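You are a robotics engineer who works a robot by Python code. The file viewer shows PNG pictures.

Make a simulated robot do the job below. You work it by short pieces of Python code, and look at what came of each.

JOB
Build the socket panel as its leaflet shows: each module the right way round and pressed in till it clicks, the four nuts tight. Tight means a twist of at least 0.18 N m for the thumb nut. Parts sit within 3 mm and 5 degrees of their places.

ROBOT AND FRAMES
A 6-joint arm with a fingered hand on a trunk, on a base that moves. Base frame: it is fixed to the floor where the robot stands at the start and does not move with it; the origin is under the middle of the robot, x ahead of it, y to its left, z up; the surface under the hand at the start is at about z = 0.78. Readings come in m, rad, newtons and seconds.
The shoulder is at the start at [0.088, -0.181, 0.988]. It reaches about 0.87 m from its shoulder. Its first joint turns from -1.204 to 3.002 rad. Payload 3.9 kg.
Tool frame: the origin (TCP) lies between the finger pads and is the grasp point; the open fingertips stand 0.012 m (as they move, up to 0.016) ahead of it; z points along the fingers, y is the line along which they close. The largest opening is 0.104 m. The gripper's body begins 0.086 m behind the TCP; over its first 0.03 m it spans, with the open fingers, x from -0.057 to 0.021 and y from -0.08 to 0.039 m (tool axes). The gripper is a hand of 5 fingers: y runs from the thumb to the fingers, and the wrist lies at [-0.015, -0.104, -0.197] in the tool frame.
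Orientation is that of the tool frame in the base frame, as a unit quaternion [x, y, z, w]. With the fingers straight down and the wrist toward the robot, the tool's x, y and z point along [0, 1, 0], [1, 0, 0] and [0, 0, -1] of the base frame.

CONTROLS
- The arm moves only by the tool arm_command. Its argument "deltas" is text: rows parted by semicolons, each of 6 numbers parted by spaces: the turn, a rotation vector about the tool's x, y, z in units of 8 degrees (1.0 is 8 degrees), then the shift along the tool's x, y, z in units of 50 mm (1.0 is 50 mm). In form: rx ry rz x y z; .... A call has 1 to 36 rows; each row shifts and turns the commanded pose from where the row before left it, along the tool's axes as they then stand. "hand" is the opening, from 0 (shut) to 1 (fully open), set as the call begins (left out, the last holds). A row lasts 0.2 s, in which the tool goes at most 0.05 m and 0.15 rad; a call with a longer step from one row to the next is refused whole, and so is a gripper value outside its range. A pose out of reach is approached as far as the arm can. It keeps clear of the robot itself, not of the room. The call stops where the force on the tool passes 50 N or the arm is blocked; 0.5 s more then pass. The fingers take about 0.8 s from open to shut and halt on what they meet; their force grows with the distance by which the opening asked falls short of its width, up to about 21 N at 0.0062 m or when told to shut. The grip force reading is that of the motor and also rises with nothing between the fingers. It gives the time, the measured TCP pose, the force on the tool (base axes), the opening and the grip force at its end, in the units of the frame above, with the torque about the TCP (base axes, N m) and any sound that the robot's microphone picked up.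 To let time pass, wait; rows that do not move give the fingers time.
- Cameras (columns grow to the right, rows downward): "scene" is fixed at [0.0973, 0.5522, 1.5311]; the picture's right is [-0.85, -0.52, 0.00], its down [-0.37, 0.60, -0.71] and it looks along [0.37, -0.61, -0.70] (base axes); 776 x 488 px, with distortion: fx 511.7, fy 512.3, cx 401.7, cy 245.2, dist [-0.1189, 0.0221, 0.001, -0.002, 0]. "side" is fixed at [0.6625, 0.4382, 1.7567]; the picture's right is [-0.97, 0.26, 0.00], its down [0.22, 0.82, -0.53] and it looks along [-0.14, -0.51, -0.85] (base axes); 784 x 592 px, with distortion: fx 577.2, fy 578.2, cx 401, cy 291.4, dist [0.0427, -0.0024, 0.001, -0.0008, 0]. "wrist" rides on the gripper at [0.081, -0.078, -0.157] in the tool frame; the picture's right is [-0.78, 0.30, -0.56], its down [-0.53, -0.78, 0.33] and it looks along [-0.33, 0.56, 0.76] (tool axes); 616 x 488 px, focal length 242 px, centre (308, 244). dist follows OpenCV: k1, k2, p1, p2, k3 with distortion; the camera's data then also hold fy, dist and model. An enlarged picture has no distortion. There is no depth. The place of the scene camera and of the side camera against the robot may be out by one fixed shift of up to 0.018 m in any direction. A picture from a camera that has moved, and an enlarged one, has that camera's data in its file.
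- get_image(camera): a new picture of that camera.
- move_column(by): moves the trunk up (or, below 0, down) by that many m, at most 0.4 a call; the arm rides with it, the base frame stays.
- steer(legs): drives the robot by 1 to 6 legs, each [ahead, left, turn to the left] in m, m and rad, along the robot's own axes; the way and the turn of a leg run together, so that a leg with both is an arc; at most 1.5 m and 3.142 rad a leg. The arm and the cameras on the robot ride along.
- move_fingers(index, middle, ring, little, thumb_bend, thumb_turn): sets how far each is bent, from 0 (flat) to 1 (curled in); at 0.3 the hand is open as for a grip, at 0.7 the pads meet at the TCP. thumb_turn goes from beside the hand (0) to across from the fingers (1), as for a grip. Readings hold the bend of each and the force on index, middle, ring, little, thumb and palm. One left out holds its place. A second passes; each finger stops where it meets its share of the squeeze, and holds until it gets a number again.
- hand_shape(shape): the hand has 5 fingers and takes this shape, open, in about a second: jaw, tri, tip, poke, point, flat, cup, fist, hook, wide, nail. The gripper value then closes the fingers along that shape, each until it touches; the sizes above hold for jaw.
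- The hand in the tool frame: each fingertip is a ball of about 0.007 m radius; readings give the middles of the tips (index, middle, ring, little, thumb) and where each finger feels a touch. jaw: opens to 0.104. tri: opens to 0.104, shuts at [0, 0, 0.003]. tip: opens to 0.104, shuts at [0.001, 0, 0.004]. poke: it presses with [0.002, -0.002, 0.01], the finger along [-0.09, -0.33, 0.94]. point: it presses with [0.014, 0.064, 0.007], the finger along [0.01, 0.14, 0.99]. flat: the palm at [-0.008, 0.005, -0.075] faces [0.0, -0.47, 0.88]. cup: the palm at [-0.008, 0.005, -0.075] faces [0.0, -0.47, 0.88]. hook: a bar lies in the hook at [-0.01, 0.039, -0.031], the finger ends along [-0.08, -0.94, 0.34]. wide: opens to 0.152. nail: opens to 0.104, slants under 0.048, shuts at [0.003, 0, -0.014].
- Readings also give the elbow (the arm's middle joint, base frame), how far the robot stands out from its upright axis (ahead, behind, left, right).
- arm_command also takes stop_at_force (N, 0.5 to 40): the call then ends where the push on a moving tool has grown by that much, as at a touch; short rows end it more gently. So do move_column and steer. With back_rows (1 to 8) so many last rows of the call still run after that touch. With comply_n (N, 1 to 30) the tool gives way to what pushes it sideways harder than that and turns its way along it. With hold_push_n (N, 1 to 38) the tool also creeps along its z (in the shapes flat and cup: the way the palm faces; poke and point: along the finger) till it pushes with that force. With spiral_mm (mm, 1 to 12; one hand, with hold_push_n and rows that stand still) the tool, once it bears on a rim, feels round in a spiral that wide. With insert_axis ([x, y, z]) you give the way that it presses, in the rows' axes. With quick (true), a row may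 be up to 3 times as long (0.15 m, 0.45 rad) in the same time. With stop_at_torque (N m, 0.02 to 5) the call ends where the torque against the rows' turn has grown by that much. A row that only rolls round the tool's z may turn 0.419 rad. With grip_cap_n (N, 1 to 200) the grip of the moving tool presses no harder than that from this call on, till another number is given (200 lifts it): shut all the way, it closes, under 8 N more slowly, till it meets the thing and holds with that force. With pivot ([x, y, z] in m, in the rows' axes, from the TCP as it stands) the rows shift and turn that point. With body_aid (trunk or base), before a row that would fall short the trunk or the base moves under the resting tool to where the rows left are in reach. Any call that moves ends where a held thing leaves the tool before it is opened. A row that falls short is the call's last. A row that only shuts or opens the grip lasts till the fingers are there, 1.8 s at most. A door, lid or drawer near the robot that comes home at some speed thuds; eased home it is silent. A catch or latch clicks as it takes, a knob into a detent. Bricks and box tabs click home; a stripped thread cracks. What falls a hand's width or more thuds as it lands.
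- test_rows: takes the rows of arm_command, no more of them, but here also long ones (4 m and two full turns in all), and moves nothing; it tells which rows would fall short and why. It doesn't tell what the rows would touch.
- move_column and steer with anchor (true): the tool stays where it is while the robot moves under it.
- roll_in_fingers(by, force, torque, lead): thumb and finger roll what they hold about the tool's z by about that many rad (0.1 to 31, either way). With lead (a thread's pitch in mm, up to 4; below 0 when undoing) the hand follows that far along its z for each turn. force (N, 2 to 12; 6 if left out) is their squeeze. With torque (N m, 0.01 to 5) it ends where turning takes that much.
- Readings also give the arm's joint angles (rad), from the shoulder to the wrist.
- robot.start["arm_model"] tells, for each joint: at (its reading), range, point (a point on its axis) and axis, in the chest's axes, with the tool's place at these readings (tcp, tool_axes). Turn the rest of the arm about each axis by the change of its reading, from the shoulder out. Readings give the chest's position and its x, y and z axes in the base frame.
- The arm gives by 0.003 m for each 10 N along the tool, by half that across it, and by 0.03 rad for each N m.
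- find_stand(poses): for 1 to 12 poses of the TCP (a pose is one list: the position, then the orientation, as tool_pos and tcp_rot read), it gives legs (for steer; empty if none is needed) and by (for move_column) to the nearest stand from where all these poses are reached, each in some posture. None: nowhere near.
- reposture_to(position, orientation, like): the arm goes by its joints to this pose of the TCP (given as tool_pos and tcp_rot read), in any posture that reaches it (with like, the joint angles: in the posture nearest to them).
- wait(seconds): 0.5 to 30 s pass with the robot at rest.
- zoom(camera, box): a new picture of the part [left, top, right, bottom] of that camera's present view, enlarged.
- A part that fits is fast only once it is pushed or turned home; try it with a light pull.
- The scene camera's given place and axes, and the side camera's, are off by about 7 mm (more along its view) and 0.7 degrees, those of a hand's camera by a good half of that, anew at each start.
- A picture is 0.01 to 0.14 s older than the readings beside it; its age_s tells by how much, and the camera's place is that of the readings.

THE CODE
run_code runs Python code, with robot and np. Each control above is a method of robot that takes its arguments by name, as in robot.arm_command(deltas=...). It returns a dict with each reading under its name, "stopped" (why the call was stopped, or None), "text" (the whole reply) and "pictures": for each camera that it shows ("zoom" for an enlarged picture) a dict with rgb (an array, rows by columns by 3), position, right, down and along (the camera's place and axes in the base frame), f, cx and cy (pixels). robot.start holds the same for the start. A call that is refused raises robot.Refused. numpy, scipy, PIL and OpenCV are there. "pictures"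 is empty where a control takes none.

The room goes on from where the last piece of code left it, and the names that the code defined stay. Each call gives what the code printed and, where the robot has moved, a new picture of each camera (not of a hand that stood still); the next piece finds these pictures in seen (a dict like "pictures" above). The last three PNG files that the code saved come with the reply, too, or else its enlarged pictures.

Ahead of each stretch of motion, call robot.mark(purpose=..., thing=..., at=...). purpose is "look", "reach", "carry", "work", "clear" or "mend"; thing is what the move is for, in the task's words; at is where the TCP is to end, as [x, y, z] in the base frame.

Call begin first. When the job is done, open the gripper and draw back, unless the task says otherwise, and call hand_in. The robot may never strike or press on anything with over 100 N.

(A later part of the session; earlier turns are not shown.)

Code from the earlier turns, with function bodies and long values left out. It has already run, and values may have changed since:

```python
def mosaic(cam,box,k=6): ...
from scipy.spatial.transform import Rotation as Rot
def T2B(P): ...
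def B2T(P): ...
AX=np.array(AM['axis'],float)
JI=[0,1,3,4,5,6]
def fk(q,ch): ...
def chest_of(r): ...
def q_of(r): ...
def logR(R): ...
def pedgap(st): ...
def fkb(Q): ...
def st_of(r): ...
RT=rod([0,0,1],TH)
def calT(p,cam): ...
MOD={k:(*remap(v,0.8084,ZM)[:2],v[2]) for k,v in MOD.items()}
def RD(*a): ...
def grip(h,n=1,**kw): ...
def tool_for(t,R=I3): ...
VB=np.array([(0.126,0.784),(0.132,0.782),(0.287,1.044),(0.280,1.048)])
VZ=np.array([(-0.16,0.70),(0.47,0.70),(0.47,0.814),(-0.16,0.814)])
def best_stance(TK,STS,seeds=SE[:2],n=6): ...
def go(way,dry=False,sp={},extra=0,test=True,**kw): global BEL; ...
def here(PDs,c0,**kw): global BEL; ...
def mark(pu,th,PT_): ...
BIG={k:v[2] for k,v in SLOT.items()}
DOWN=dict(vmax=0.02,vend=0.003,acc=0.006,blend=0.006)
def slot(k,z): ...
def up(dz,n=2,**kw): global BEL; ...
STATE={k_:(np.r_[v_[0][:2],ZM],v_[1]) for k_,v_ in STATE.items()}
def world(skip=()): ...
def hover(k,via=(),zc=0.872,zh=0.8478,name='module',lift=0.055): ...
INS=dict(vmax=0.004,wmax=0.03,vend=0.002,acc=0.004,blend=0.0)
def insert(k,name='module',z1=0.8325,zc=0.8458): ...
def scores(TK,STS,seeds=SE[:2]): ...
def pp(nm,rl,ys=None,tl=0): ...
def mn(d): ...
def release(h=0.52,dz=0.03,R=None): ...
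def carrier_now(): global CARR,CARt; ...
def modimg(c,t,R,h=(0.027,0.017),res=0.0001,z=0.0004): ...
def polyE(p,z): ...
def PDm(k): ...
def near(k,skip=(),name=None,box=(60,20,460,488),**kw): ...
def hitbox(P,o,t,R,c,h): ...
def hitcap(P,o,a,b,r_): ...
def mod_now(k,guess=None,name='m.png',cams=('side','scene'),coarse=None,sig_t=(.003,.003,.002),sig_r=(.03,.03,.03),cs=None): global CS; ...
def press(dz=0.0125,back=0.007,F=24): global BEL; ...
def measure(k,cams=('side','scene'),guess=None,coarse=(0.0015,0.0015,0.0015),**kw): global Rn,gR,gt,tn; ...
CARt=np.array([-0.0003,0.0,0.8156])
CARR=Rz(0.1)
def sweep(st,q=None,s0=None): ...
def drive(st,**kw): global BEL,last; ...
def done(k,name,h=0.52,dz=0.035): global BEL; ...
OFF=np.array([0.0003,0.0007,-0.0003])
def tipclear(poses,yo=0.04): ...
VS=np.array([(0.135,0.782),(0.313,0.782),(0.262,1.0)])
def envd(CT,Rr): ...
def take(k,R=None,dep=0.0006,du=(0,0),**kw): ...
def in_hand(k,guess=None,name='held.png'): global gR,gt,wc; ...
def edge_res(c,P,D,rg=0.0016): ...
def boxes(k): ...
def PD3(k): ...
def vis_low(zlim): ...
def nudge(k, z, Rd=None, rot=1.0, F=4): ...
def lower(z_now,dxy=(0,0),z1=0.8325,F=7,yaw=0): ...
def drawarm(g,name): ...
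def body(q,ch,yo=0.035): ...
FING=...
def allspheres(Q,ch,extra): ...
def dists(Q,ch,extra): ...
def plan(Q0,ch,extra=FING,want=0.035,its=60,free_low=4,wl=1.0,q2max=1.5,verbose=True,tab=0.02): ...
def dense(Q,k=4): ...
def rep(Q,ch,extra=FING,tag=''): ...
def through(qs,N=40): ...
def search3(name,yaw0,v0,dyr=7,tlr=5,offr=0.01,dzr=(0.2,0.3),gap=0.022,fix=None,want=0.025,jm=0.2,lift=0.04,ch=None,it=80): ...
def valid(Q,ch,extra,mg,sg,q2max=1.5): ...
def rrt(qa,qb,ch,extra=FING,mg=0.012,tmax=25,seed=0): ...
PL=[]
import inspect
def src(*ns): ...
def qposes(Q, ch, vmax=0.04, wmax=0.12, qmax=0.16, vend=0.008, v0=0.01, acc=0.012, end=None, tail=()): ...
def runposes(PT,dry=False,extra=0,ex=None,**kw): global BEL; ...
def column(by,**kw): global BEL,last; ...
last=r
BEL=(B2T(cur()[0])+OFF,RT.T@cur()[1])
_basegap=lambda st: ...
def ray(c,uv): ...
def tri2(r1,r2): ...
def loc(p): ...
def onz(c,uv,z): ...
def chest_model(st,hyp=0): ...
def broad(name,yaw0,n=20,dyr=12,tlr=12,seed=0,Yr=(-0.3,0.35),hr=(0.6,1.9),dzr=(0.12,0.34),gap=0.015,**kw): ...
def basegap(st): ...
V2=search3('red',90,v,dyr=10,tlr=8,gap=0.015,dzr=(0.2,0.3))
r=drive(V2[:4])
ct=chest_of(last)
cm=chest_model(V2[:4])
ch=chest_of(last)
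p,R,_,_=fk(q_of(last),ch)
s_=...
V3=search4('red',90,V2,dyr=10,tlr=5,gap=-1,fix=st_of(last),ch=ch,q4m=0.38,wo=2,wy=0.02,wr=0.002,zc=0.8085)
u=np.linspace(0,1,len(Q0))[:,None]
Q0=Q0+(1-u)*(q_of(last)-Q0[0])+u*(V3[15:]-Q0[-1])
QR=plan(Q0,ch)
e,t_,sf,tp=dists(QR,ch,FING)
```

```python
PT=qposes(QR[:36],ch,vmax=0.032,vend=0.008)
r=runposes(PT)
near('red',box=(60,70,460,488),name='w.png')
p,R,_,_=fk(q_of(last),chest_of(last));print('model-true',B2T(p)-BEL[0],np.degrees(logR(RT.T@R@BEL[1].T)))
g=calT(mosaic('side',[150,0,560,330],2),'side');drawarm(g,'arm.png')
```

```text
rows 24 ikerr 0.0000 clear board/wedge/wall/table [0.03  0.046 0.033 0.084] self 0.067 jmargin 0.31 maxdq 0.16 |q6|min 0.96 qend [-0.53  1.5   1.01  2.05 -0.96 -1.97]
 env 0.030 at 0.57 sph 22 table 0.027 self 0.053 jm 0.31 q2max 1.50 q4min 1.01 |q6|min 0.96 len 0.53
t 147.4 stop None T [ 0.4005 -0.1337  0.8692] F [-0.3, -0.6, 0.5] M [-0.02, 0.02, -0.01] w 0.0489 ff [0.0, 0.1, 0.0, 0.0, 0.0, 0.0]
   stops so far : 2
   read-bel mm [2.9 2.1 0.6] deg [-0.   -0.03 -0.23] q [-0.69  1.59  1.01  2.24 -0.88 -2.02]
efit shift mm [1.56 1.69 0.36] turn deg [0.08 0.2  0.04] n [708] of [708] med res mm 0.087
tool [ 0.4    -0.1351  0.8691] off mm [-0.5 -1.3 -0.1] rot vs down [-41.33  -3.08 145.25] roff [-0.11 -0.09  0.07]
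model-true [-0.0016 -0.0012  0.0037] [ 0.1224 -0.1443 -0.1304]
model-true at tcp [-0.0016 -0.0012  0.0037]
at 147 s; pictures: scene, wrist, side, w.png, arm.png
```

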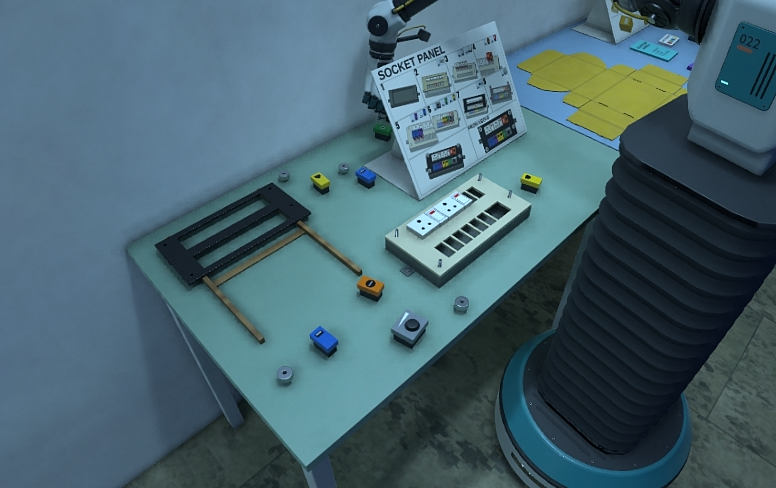

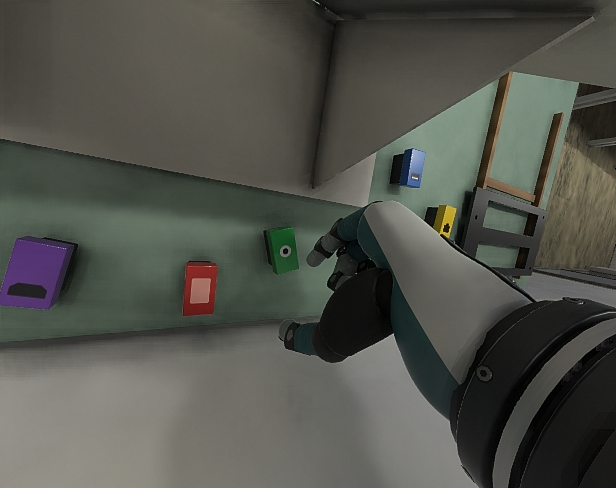

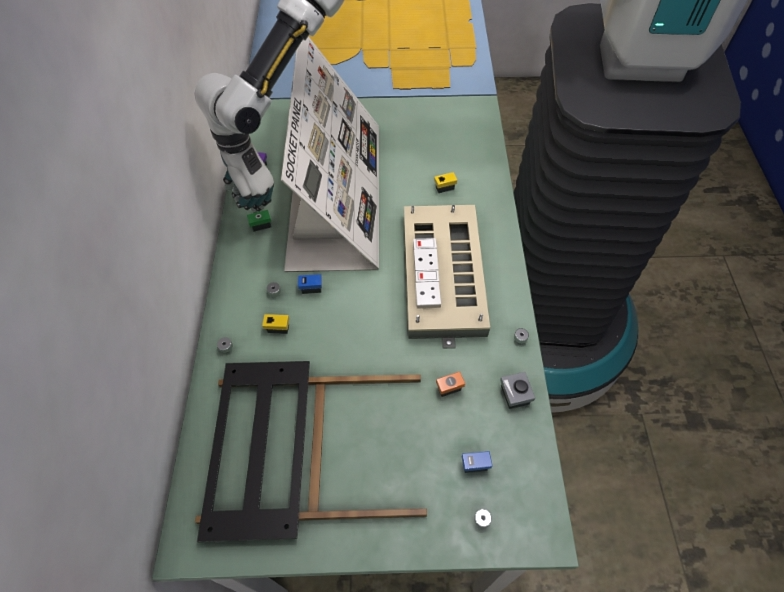

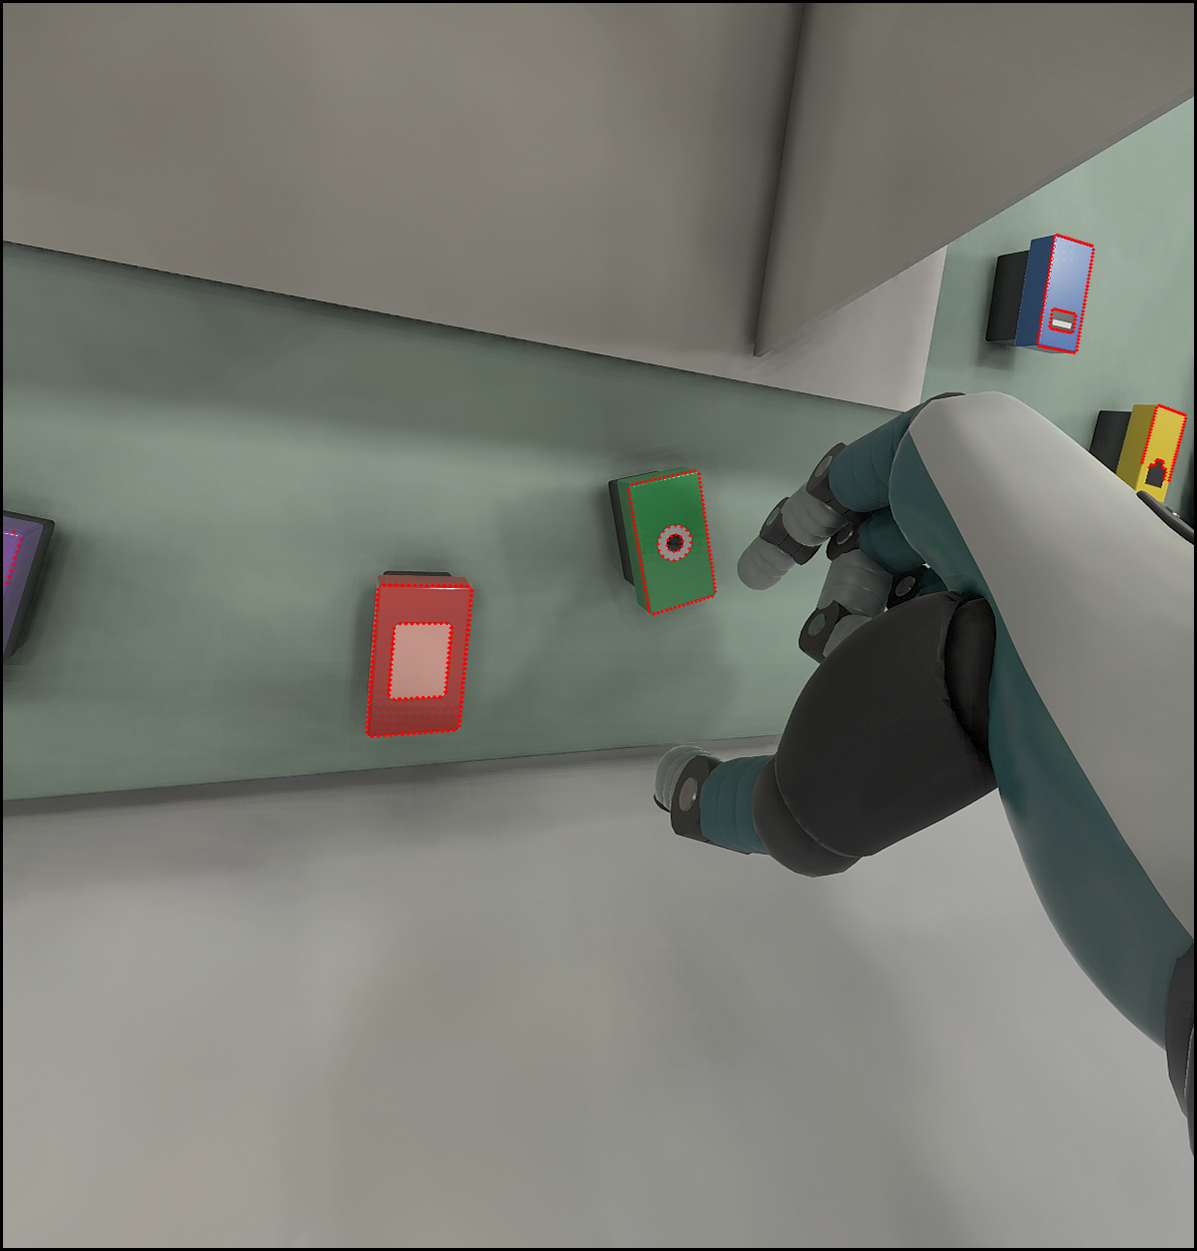

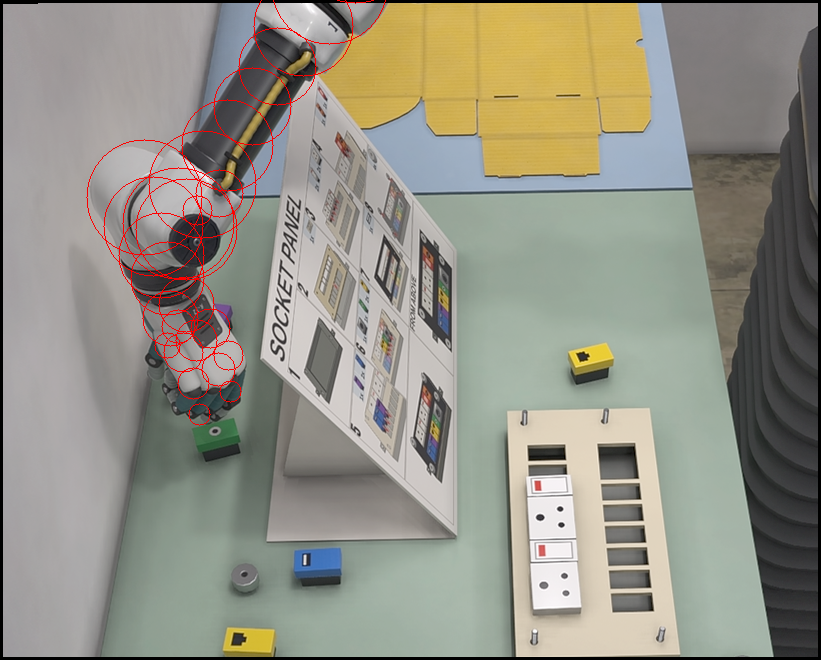

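```python
def chest_cal():
    # chest moved so that the model's tool agrees with the believed tool
    ch=chest_of(last);p,R,_,_=fk(q_of(last),ch);dR=(RT@BEL[1])@R.T;P=T2B(BEL[0]);return P+dR@(ch[0]-p),dR@ch[1]
_chest_of=chest_of
def jac(q):
    p,R,pts,axs=fkb(np.array(q)[None]);J=np.vstack([np.cross(axs[0],p[0]-pts[0]).T,0.25*axs[0].T]);return np.linalg.det(J)*1e4,np.linalg.svd(J)[1][-1]
ch=chest_of(last);p,R,_,_=fk(q_of(last),ch);ch2=(ch[0]+T2B(BEL[0])-p,ch[1])
print('now',jac(q_of(last)))
for i in(20,26,30,32,34,35,36,38,39): print(i,QR[i].round(2),np.round(jac(QR[i]),4))
print('grasp',jac(V3[4:10]))
V4=search4('red',90,V3,dyr=10,tlr=5,gap=-1,fix=st_of(last),ch=ch2,q4m=0.38,wo=2,wy=0.02,wr=0.002,zc=0.8085)
for t in np.linspace(0,1,11):
    q=q_of(last)*(1-t)+V4[15:]*t;e,t_,sf,tp=dists(q[None],ch2,FING);print(q.round(2),np.round(jac(q),4),tp[0].round(3),e.min().round(3),t_.min().round(3))
print(AX[JI].round(2))
```

```text
now (np.float64(-0.3555307907566511), np.float64(0.008315025426290933))
20 [ 0.32  1.12  1.19  1.11 -1.43 -0.67] [-2.1119  0.0392]
26 [ 0.08  1.32  1.08  1.51 -1.3  -1.26] [-1.2228  0.0234]
30 [-0.19  1.43  1.07  1.73 -1.2  -1.67] [-0.8009  0.0162]
32 [-0.33  1.47  1.05  1.84 -1.11 -1.84] [-0.6728  0.0142]
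34 [-0.47  1.49  1.03  1.97 -1.01 -1.95] [-0.6155  0.0137]
35 [-0.53  1.5   1.01  2.05 -0.96 -1.97] [-0.6143  0.0141]
36 [-0.58  1.5   0.98  2.14 -0.91 -1.97] [-0.6318  0.0149]
38 [-0.64  1.48  0.85  2.36 -0.86 -1.89] [-0.7234  0.0172]
39 [-0.64  1.45  0.74  2.5  -0.87 -1.8 ] [-0.7628  0.0175]
grasp (np.float64(-0.2629836106454738), np.float64(0.005148860288566136))
ok red 90 cl 0.012 st [-0.37 -0.26  1.47  0.26] q [-0.35  1.27  0.49  2.49 -0.94 -1.87] tilt/roll/dyaw [  3. -14.   6.] off -0.001
    hover q [-0.69  1.46  0.69  2.66 -0.86 -1.76]
[-0.69  1.59  1.01  2.24 -0.88 -2.02] [-0.3555  0.0083] [ 0.4   -0.135  0.869] 0.032 0.026
[-0.69  1.58  0.98  2.28 -0.88 -2.  ] [-0.4187  0.0097] [ 0.402 -0.142  0.866] 0.029 0.024
[-0.69  1.57  0.95  2.32 -0.88 -1.97] [-0.4771  0.011 ] [ 0.403 -0.149  0.864] 0.026 0.022
[-0.69  1.55  0.92  2.37 -0.88 -1.95] [-0.5305  0.0122] [ 0.405 -0.156  0.862] 0.023 0.021
[-0.69  1.54  0.88  2.41 -0.87 -1.92] [-0.5786  0.0133] [ 0.407 -0.162  0.86 ] 0.02 0.02
[-0.69  1.53  0.85  2.45 -0.87 -1.89] [-0.6213  0.0142] [ 0.408 -0.169  0.858] 0.018 0.019
[-0.69  1.51  0.82  2.49 -0.87 -1.87] [-0.6585  0.0151] [ 0.41  -0.175  0.856] 0.016 0.018
[-0.69  1.5   0.79  2.54 -0.87 -1.84] [-0.6901  0.0157] [ 0.412 -0.181  0.855] 0.014 0.017
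[-0.69  1.49  0.75  2.58 -0.87 -1.82] [-0.7159  0.0163] [ 0.415 -0.187  0.854] 0.013 0.017
[-0.69  1.47  0.72  2.62 -0.86 -1.79] [-0.7359  0.0167] [ 0.417 -0.193  0.853] 0.012 0.017
[-0.69  1.46  0.69  2.66 -0.86 -1.76] [-0.75   0.017] [ 0.42  -0.198  0.852] 0.012 0.017
[[-0.   -1.    0.  ]
 [-0.12 -0.   -0.99]
 [-0.9   0.43  0.11]
 [ 0.37  0.6   0.71]
 [ 0.35 -0.8   0.49]
 [ 0.81 -0.   -0.58]]
at 147 s; pictures: none, as the robot has not moved
```

```python
VV=[]
for kw in(dict(),dict(q4m=0.3),dict(dyr=14),dict(wo=0.3),dict(wo=0.3,dyr=14,wr=0.001,wy=0.005,wt=0.01),dict(tlr=7,wo=0.5,wt=0.01)):
    k_=dict(dyr=10,tlr=5,gap=-1,fix=st_of(last),ch=ch2,q4m=0.38,wo=2,wy=0.02,wr=0.002,zc=0.8085,lift=0.022,it=150);k_.update(kw)
    v=search4('red',90,V3,**k_);VV.append(v);print('   ',kw,np.round(jac(v[4:10]),4))
v=VV[0];L,Rr,C,R2,tp=allspheres(np.array([v[4:10],v[15:]]),ch2,FING);e=envd(C.reshape(-1,3),np.tile(R2,2)).reshape(4,2,-1)
for w,nm in enumerate(('board','wedge','wall')):
    for j in range(2): print(nm,j,[(int(i),round(float(e[w,j,i]),3),round(float(R2[i]),3)) for i in np.argsort(e[w,j])[:4]])
print(C[0,[12,13,14,18,30]])
```

```text
ok red 90 cl 0.016 st [-0.37 -0.26  1.47  0.26] q [-0.28  1.26  0.47  2.36 -0.99 -1.87] tilt/roll/dyaw [  5. -13.  10.] off -0.003
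    hover q [-0.47  1.33  0.53  2.65 -0.98 -1.91]
    {} [-0.5819  0.0118]
ok red 90 cl 0.016 st [-0.37 -0.26  1.47  0.26] q [-0.28  1.26  0.47  2.36 -0.99 -1.87] tilt/roll/dyaw [  5. -13.  10.] off -0.003
    hover q [-0.47  1.33  0.53  2.65 -0.98 -1.91]
    {'q4m': 0.3} [-0.5819  0.0118]
ok red 90 cl 0.018 st [-0.37 -0.26  1.47  0.26] q [-0.26  1.25  0.44  2.39 -1.   -2.01] tilt/roll/dyaw [  5. -18.  14.] off 0.003
    hover q [-0.54  1.35  0.59  2.66 -0.9  -2.04]
    {'dyr': 14} [-0.5178  0.0105]
ok red 90 cl 0.016 st [-0.37 -0.26  1.47  0.26] q [-0.28  1.26  0.47  2.36 -0.99 -1.87] tilt/roll/dyaw [  5. -13.  10.] off -0.003
    hover q [-0.47  1.33  0.53  2.65 -0.98 -1.91]
    {'wo': 0.3} [-0.5819  0.0118]
ok red 90 cl 0.018 st [-0.37 -0.26  1.47  0.26] q [-0.26  1.25  0.44  2.39 -1.   -2.01] tilt/roll/dyaw [  5. -18.  14.] off 0.003
    hover q [-0.54  1.35  0.59  2.66 -0.9  -2.04]
    {'wo': 0.3, 'dyr': 14, 'wr': 0.001, 'wy': 0.005, 'wt': 0.01} [-0.5178  0.0105]
ok red 90 cl 0.017 st [-0.37 -0.26  1.47  0.26] q [-0.34  1.28  0.54  2.36 -0.95 -1.82] tilt/roll/dyaw [  7. -13.  10.] off -0.004
    hover q [-0.6   1.4   0.71  2.52 -0.85 -1.82]
    {'tlr': 7, 'wo': 0.5, 'wt': 0.01} [-0.7271  0.0154]
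board 0 [(13, 0.019, 0.032), (14, 0.022, 0.038), (12, 0.029, 0.032), (15, 0.04, 0.044)]
board 1 [(30, 0.034, 0.023), (14, 0.04, 0.038), (13, 0.041, 0.032), (15, 0.051, 0.044)]
wedge 0 [(30, 0.016, 0.023), (31, 0.059, 0.014), (14, 0.07, 0.038), (13, 0.071, 0.032)]
wedge 1 [(30, 0.019, 0.023), (31, 0.062, 0.014), (27, 0.083, 0.015), (34, 0.087, 0.011)]
wall 0 [(18, 0.016, 0.05), (35, 0.016, 0.011), (28, 0.017, 0.015), (25, 0.019, 0.019)]
wall 1 [(18, 0.016, 0.05), (16, 0.016, 0.046), (35, 0.016, 0.011), (28, 0.017, 0.015)]
[[ 0.2712 -0.2843  1.1082]
 [ 0.3036 -0.2747  1.0937]
 [ 0.3361 -0.2652  1.0792]
 [ 0.4006 -0.2972  1.0157]
 [ 0.3127 -0.2949  0.9562]]
at 147 s; pictures: none, as the robot has not moved
```

```python
V4=VV[0]
Q1=plan(through([q_of(last),V4[15:]],14),ch2,want=0.028,q2max=1.6,tab=0.012,free_low=2)
e,t_,sf,tp=dists(Q1,ch2,FING)
print(np.c_[Q1,tp,e.min(1),t_.min(1)].round(3))
_c=chest_of
def with_chest(c):
    global chest_of
    chest_of=(lambda r:c) if c is not None else _chest_of
with_chest(ch2)
PT=qposes(Q1,ch2,vmax=0.015,wmax=0.08,qmax=0.1,vend=0.004,v0=0.005,acc=0.006)
r=runposes(PT,extra=1);with_chest(None)
near('red',box=(60,70,460,488),name='w.png')
ch=chest_of(last);p,R,_,_=fk(q_of(last),ch);print('model-true',B2T(p)-BEL[0]);ch2=(ch[0]+T2B(BEL[0])-p,ch[1]);rep(np.array([q_of(last)]*2),ch2)
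```

```text
cost 0.052 env 0.016 at 0.96 sph 18 table 0.004 self 0.242 jm 0.17 q2max 1.59 q4min 0.53 |q6|min 0.80 len 0.08
[[-0.691  1.592  1.014  2.239 -0.883 -2.023  0.4   -0.135  0.869  0.032  0.026]
 [-0.7    1.589  0.997  2.288 -0.869 -2.029  0.4   -0.136  0.867  0.031  0.024]
 [-0.709  1.586  0.98   2.336 -0.856 -2.034  0.401 -0.137  0.865  0.03   0.023]
 [-0.718  1.581  0.964  2.385 -0.843 -2.039  0.401 -0.138  0.863  0.03   0.021]
 [-0.726  1.576  0.947  2.434 -0.831 -2.044  0.401 -0.14   0.86   0.029  0.02 ]
 [-0.733  1.57   0.931  2.481 -0.82  -2.048  0.402 -0.141  0.858  0.029  0.018]
 [-0.739  1.562  0.913  2.528 -0.811 -2.051  0.402 -0.143  0.856  0.029  0.017]
 [-0.741  1.552  0.894  2.573 -0.805 -2.053  0.403 -0.145  0.854  0.028  0.015]
 [-0.737  1.537  0.872  2.615 -0.803 -2.052  0.403 -0.148  0.852  0.027  0.014]
 [-0.726  1.517  0.843  2.652 -0.809 -2.047  0.404 -0.152  0.849  0.026  0.013]
 [-0.7    1.487  0.803  2.679 -0.826 -2.034  0.406 -0.158  0.847  0.024  0.011]
 [-0.654  1.446  0.744  2.69  -0.858 -2.011  0.408 -0.168  0.844  0.021  0.009]
 [-0.578  1.39   0.657  2.68  -0.907 -1.971  0.41  -0.181  0.838  0.019  0.006]
 [-0.474  1.33   0.531  2.653 -0.975 -1.91   0.414 -0.198  0.834  0.016  0.004]]
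rows 14 ikerr 0.0000 clear board/wedge/wall/table [0.03  0.019 0.016 0.076] self 0.242 jmargin 0.17 maxdq 0.08 |q6|min 0.81 qend [-0.47  1.33  0.53  2.65 -0.98 -1.91]
 env 0.016 at 0.91 sph 18 table 0.004 self 0.242 jm 0.17 q2max 1.59 q4min 0.53 |q6|min 0.81 len 0.08
t 150.8 stop None T [ 0.4138 -0.199   0.8351] F [0.4, -0.1, 0.1] M [-0.01, 0.0, -0.02] w 0.0489 ff [0.0, 0.0, 0.1, 0.0, 0.0, 0.1]
   stops so far : 2
   read-bel mm [-0.3 -2.2  1. ] deg [-0.05  0.06  0.28] q [-0.49  1.33  0.54  2.67 -0.97 -1.92]
efit shift mm [ 1.02  1.21 -1.84] turn deg [0.05 0.24 0.13] n [932] of [938] med res mm 0.112
tool [ 0.4134 -0.2003  0.8346] off mm [-0.4 -1.2 -0.5] rot vs down [-10.69 -10.9   99.52] roff [-0.05 -0.25  0.02]
model-true [-0.0015  0.001   0.0021]
 env 0.016 at 0.00 sph 16 table 0.004 self 0.242 jm 0.20 q2max 1.33 q4min 0.54 |q6|min 0.97 len 0.00
at 151 s; pictures: scene, wrist, side, w.png
```

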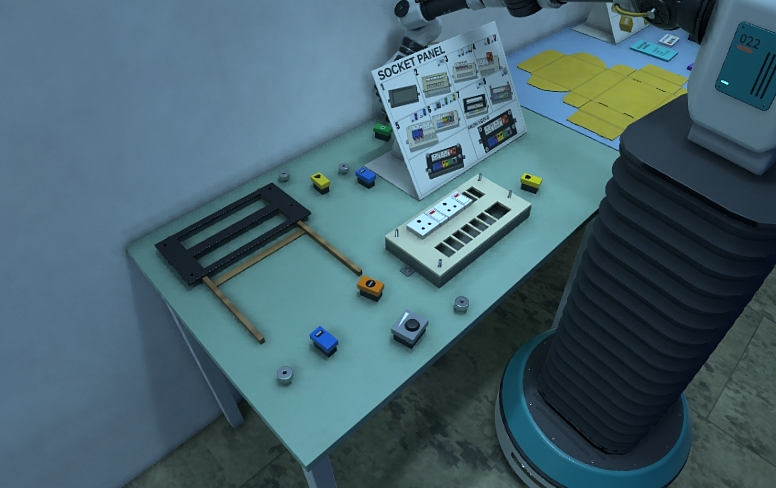

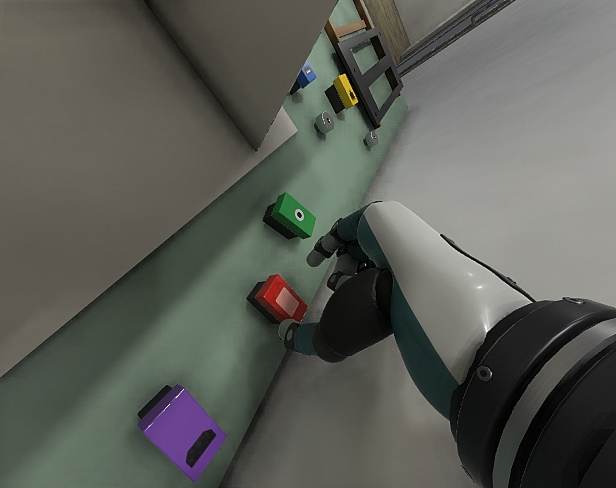

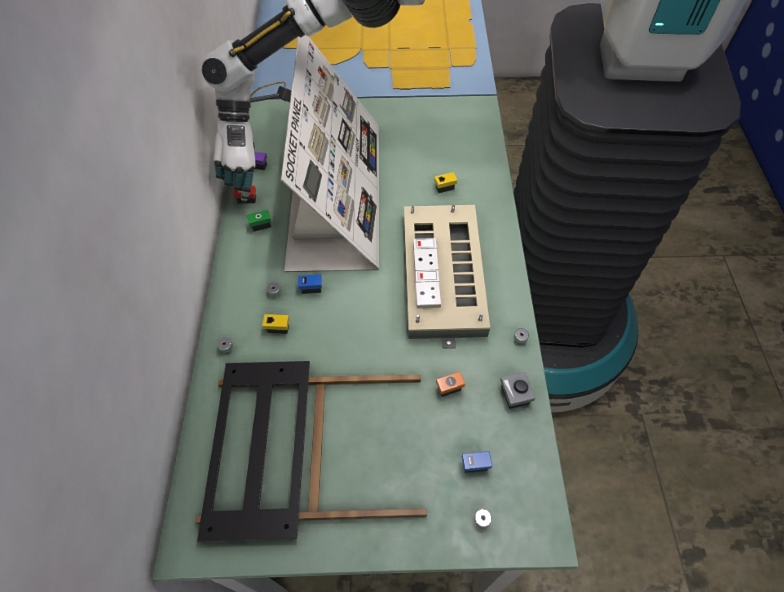

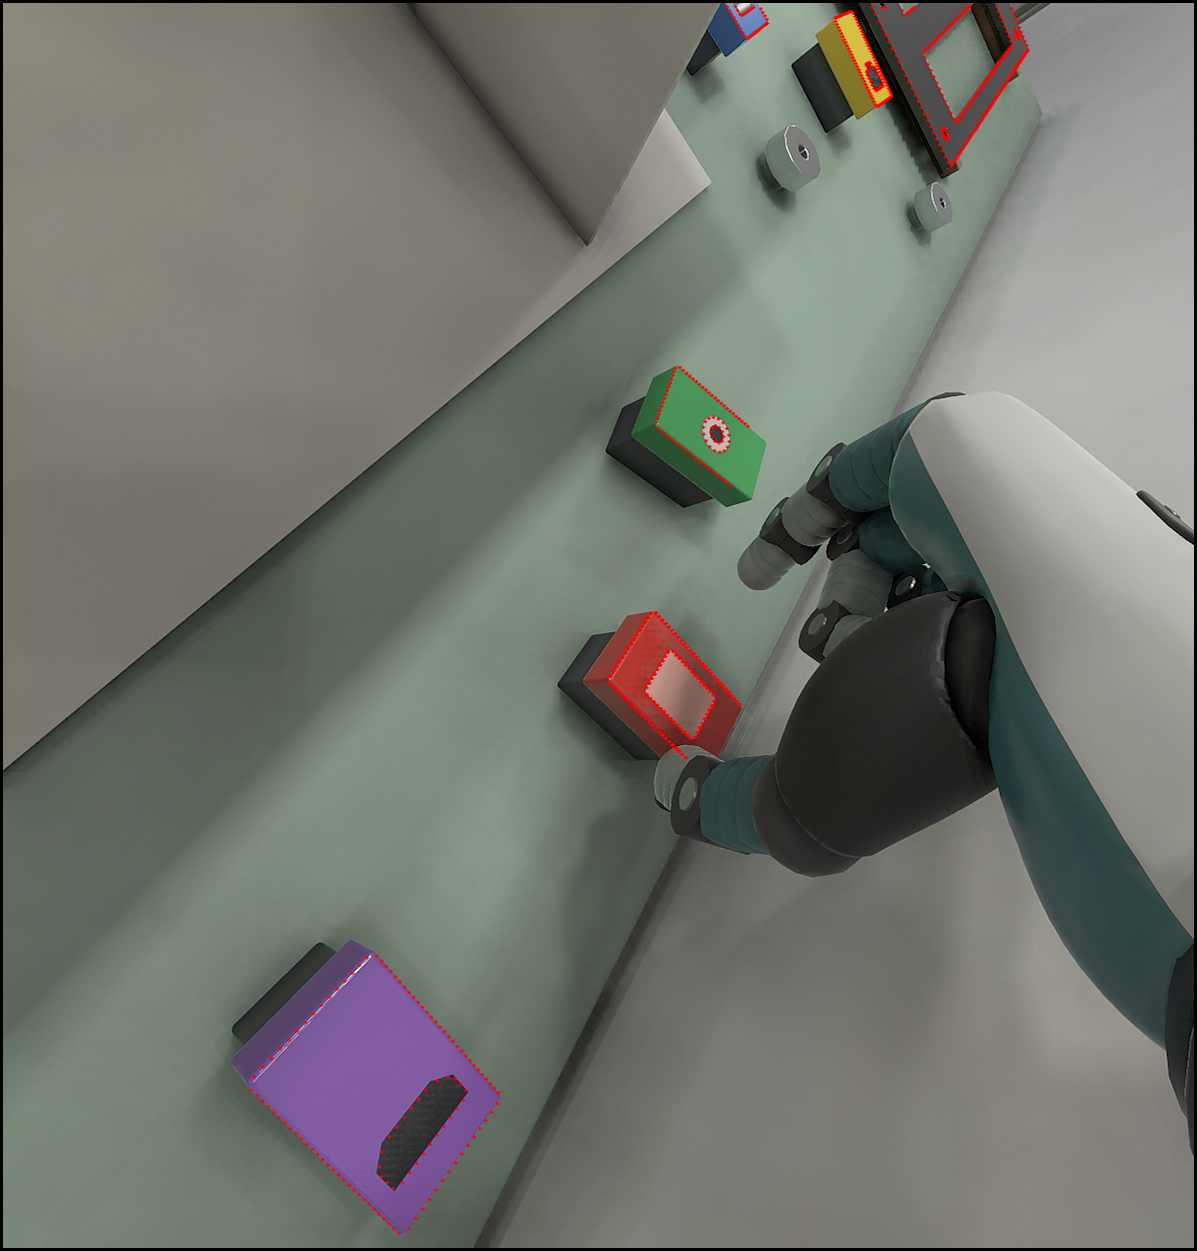

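```python
k='red';with_chest(ch2)
t_,R_=STATE[k];Rg=R_@RD(90+10,5,-13);pg=t_+R_@[-0.003,0,-0.002]-Rg@[0,0,0.0031]
print(t_,pg)
go([(pg+[-0.0005,0.001,0.012],BEL[1]@Rot.from_rotvec(0.6*logR(BEL[1].T@Rg)).as_matrix()),(pg,Rg)],sp=dict(DOWN,vmax=0.008,wmax=0.04),extra=1)
with_chest(None)
near('red',box=(60,70,460,488));print('vs target mm',((BEL[0]-pg)*1000).round(1),q_of(last).round(2))
ch=chest_of(last);p,R,_,_=fk(q_of(last),ch);ch2=(ch[0]+T2B(BEL[0])-p,ch[1]);rep(np.array([q_of(last)]*2),ch2)
print([l for l in last['text'].split('\n') if 'leant' in l or 'stop' in l])
tips=np.array(last['fingertips'])[[0,4]]@BEL[1].T+BEL[0];print(((tips-t_)@R_*1000).round(1))
```

```text
[ 0.4196 -0.2061  0.8105] [ 0.4158 -0.206   0.8115]
rows 4 ikerr 0.0000 clear board/wedge/wall/table [0.018 0.018 0.015 0.053] self 0.237 jmargin 0.29 maxdq 0.11 |q6|min 0.98 qend [-0.2   1.24  0.42  2.29 -1.03 -1.87]
t 152.4 stop None T [ 0.4185 -0.2066  0.8118] F [0.6, -0.3, 0.1] M [0.0, -0.03, 0.0] w 0.0489 ff [0.1, 0.0, 0.0, 0.0, 0.0, 0.1]
   stops so far : 2
   read-bel mm [ 2.3 -1.8 -0.2] deg [-0.06  0.18 -0.41]
efit shift mm [ 1.59  0.77 -0.83] turn deg [0.01 0.23 0.07] n [680] of [681] med res mm 0.075
tool [ 0.4172 -0.2077  0.8119] off mm [-1.3 -1.   0.1] rot vs down [-13.93  -7.72 100.12] roff [ 0.03 -0.23  0.01]
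vs target mm [ 1.4 -1.6  0.4] [-0.06  1.22  0.32  2.18 -1.08 -1.9 ]
 env 0.014 at 0.00 sph 35 table -0.020 self 0.235 jm 0.28 q2max 1.22 q4min 0.32 |q6|min 1.08 len 0.00
['stops so far: 2']
[[ -7.3  29.5  -4.8]
 [  4.1 -34.1   2.2]]
at 152 s; pictures: scene, wrist, side, 737_zoom.png, 738_zoom.png, 739_zoom.png
```

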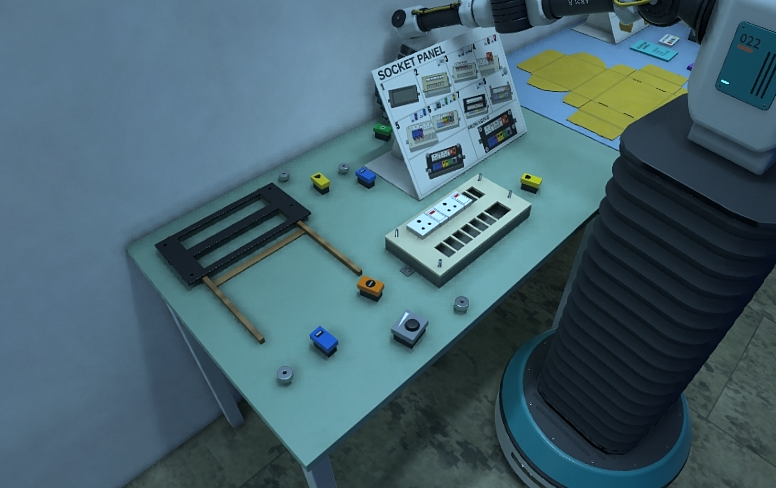

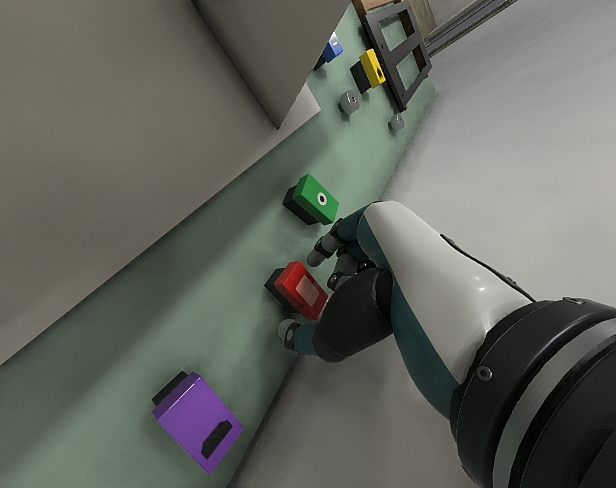

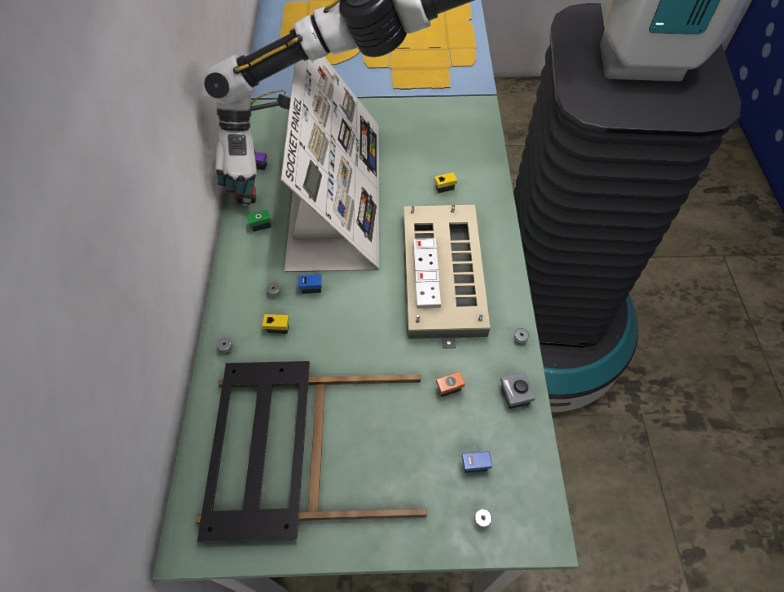

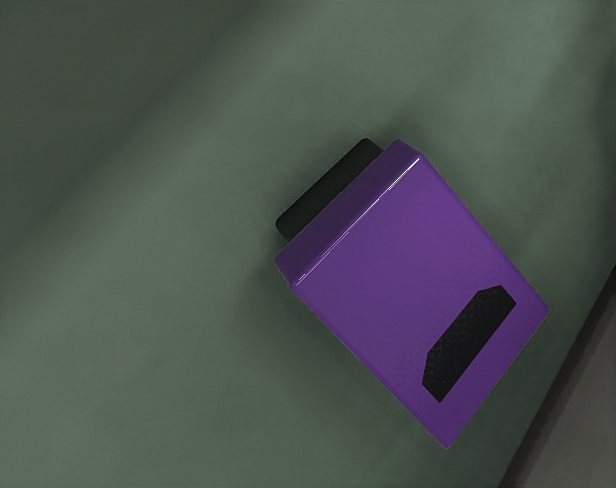

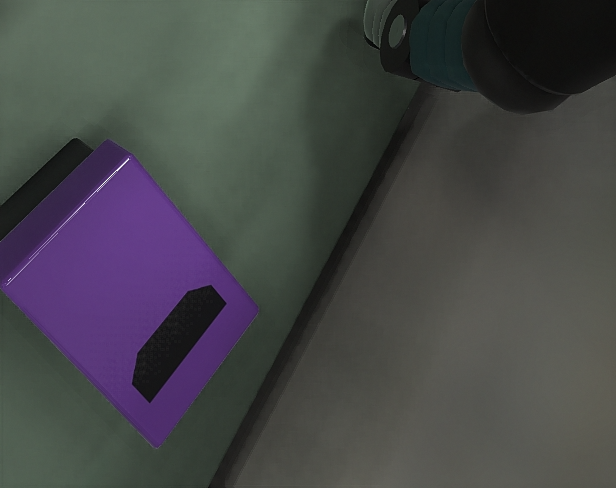

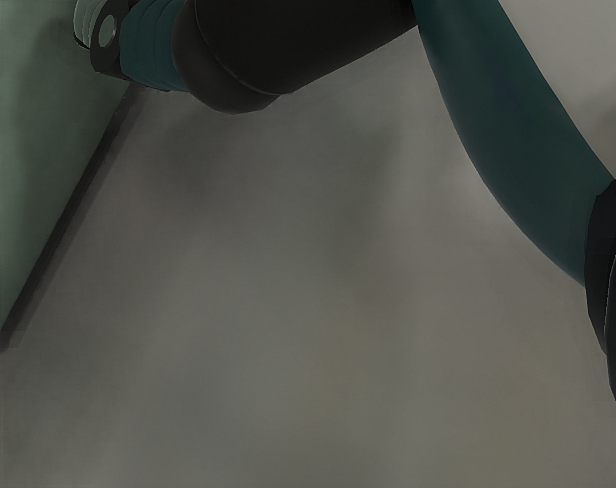

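```python
with_chest(ch2)
go([(BEL[0]+[-0.0015,0.0018,-0.0007],BEL[1])],sp=INS)
with_chest(None)
gt,gR=BEL[1].T@(STATE[k][0]-BEL[0]),BEL[1].T@STATE[k][1]
r=grip(0.0,grip_cap_n=15)
near('red',skip=('red',),box=(60,70,460,488)) if False else here(world(('red',)),STATE['red'][0],box=(60,70,460,488),sig_r=(.003,)*3)
tn,Rn=mod_now('red',guess=STATE['red'],cams=('side',),coarse=(0.002,0.002,0.001),sig_r=(.08,.08,.08));print(((tn-STATE['red'][0])*1000).round(1))
```

```text
rows 1 ikerr 0.0000 clear board/wedge/wall/table [0.017 0.017 0.015 0.052] self 0.237 jmargin 0.39 maxdq 0.00 |q6|min 1.02 qend [-0.21  1.24  0.43  2.29 -1.02 -1.86]
t 153.1 stop None T [ 0.4164 -0.2047  0.8101] F [-0.3, 0.0, -0.1] M [0.03, 0.01, -0.01] w 0.0489 ff [0.0, 0.1, 0.1, 0.0, 0.0, 0.1]
   stops so far : 2
   read-bel mm [-0.6  0.2 -1. ] deg [-0.06  0.36  0.11]
t 155.2 stop None T [ 0.4163 -0.2044  0.8103] F [-0.5, 0.0, 0.8] M [0.02, -0.01, 0.02] w 0.0173 ff [13.9, 0.0, 0.1, 0.0, 13.8, 0.0]
   mean force : [0.06, -0.05, 0.17]
   touch : [[0.0003, 0.0115, 0.0039], None, None, None, [-0.0013, -0.014, 0.0031]]
   stops so far : 2
   tips [[0.0, 0.0146, 0.004], [-0.0091, -0.0027, -0.0526], [-0.0004, -0.0191, 0.0037]] gripF 15.3
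efit shift mm [ 2.58  0.56 -1.31] turn deg [ 0.12  0.15 -0.01] n [377] of [378] med res mm 0.090
tool [ 0.4162 -0.2049  0.8112] off mm [-0.2 -0.5  0.9] rot vs down [-13.68  -7.59 100.19] roff [ 0.11 -0.11 -0.05]
efit shift mm [ 0.04  0.08 -0.15] turn deg [-0.2  -0.04  0.26] n [189, 182] of [211, 183] med res mm 0.103
module [ 0.4199 -0.205   0.8107] off slot mm [ 383.2  -140.37] bottom [ 383.16 -141.62] deg [-2.4   0.15  4.18]
[0.3 1.2 0.2]
at 155 s; pictures: scene, wrist, side, m.png
```

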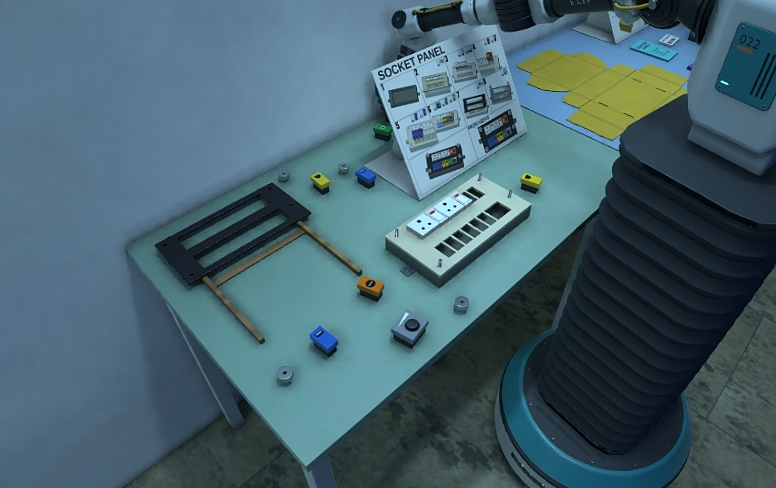

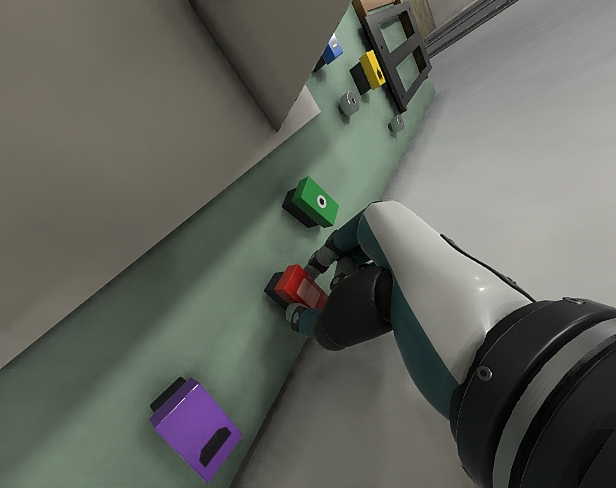

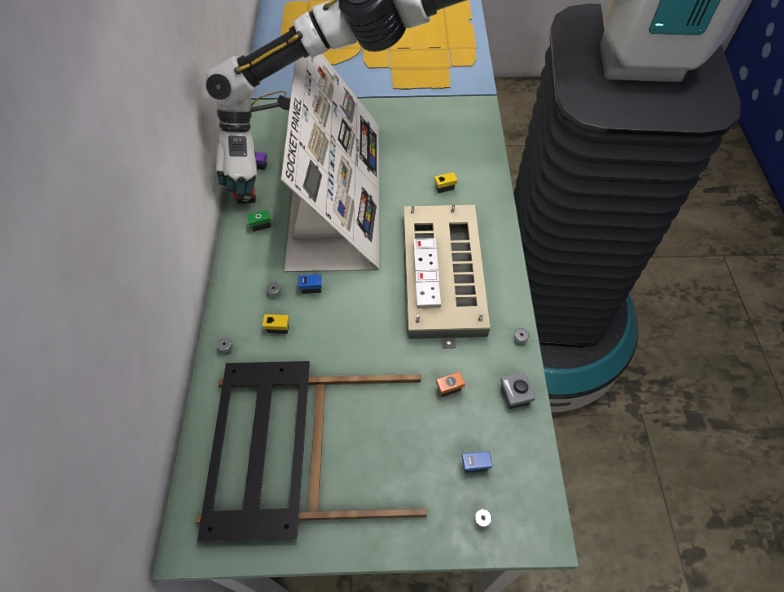

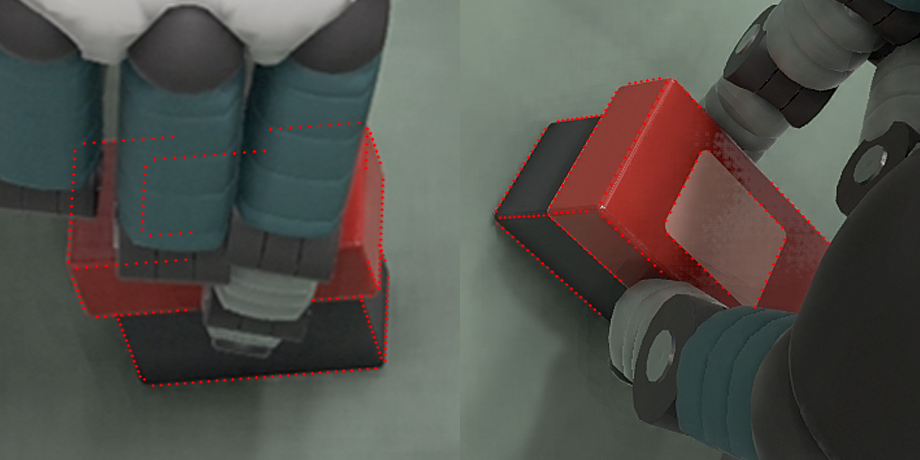

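```python
gt,gR=BEL[1].T@(tn-BEL[0]),BEL[1].T@Rn
def modsph(k,gt,gR):
    w=0.013 if BIG[k] else 0.0
    pts=[((x,y,z),r) for x in(-0.012,0.012) for y in({-w,w}) for z,r in((-0.006,0.0165),(-0.024,0.013))]
    return [(tuple(gt+gR@np.array(p)),r) for p,r in pts]
EX=FING+modsph(k,gt,gR);print(VZ)
def tk(t,R): return (tuple(t),RT@R)
TK={'rs':tk(*tool_for(slot('red',0.835),CARR)),'ru':tk(*tool_for(slot('red',0.875),CARR))}
print(TK['rs'][0],np.degrees(logR(RT.T@TK['rs'][1]@RD(90).T)))
for rl in(0,-15):
    TK2=dict(TK);TK2.update(pp('orange',rl))
    STS=np.array([(x,y,h,0.264) for x in np.arange(-0.56,-0.37,0.02) for y in np.arange(-0.33,-0.1,0.03) for h in np.arange(0.9,1.6,0.1)])
    STS=STS[[pedgap(s).min()>0.02 and basegap(s).min()>0.015 for s in STS]]
    print(rl,len(STS));sb=best_stance(TK2,STS)
S_=scores(TK,STS);m=np.minimum(S_['rs'],S_['ru']);d=np.linalg.norm((STS-st_of(last))*[1,1,0.3,0],axis=1)
for i in np.argsort(np.where(m>0.02,d,9))[:6]: print(STS[i].round(2),m[i].round(3),d[i].round(3))
```

```text
[[-0.16   0.7  ]
 [ 0.47   0.7  ]
 [ 0.47   0.814]
 [-0.16   0.814]]
(np.float64(0.03296672011427979), np.float64(-0.06425475480597306), np.float64(0.8355534990289379)) [ -1.884  -13.4157   6.2384]
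0 450
[-0.54  -0.21   1.1    0.264] 0.047 {'rs': 0.089, 'ru': 0.076, 'p': 0.048, 'pu': 0.047, 's': 0.077, 'u': 0.062}
[-0.56  -0.21   1.1    0.264] 0.046 {'rs': 0.099, 'ru': 0.086, 'p': 0.046, 'pu': 0.052, 's': 0.082, 'u': 0.068}
[-0.56  -0.15   1.     0.264] 0.044 {'rs': 0.097, 'ru': 0.083, 'p': 0.045, 'pu': 0.044, 's': 0.09, 'u': 0.077}
[-0.48  -0.27   1.2    0.264] 0.042 {'rs': 0.07, 'ru': 0.056, 'p': 0.043, 'pu': 0.042, 's': 0.059, 'u': 0.043}
[-0.52  -0.21   1.1    0.264] 0.042 {'rs': 0.08, 'ru': 0.067, 'p': 0.043, 'pu': 0.042, 's': 0.073, 'u': 0.058}
[-0.56  -0.18   1.     0.264] 0.041 {'rs': 0.102, 'ru': 0.088, 'p': 0.042, 'pu': 0.041, 's': 0.085, 'u': 0.07}
-15 450
[-0.56  -0.15   1.     0.264] 0.036 {'rs': 0.097, 'ru': 0.083, 'p': 0.036, 'pu': 0.037, 's': 0.061, 'u': 0.046}
[-0.54  -0.15   1.     0.264] 0.032 {'rs': 0.086, 'ru': 0.068, 'p': 0.033, 'pu': 0.032, 's': 0.057, 'u': 0.042}
[-0.48  -0.21   1.1    0.264] 0.027 {'rs': 0.063, 'ru': 0.053, 'p': 0.029, 'pu': 0.027, 's': 0.042, 'u': 0.027}
[-0.56  -0.12   0.9    0.264] 0.026 {'rs': 0.101, 'ru': 0.087, 'p': 0.028, 'pu': 0.026, 's': 0.068, 'u': 0.053}
[-0.46  -0.21   1.1    0.264] 0.022 {'rs': 0.055, 'ru': 0.044, 'p': 0.024, 'pu': 0.022, 's': 0.041, 'u': 0.026}
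[-0.54  -0.12   0.9    0.264] 0.021 {'rs': 0.089, 'ru': 0.076, 'p': 0.023, 'pu': 0.021, 's': 0.065, 'u': 0.049}
[-0.42 -0.3   1.3   0.26] 0.038 0.083
[-0.42 -0.27  1.2   0.26] 0.034 0.095
[-0.44 -0.3   1.3   0.26] 0.047 0.096
[-0.42 -0.3   1.2   0.26] 0.042 0.104
[-0.44 -0.27  1.2   0.26] 0.041 0.107
[-0.44 -0.33  1.3   0.26] 0.051 0.113
at 155 s; pictures: none, as the robot has not moved
```

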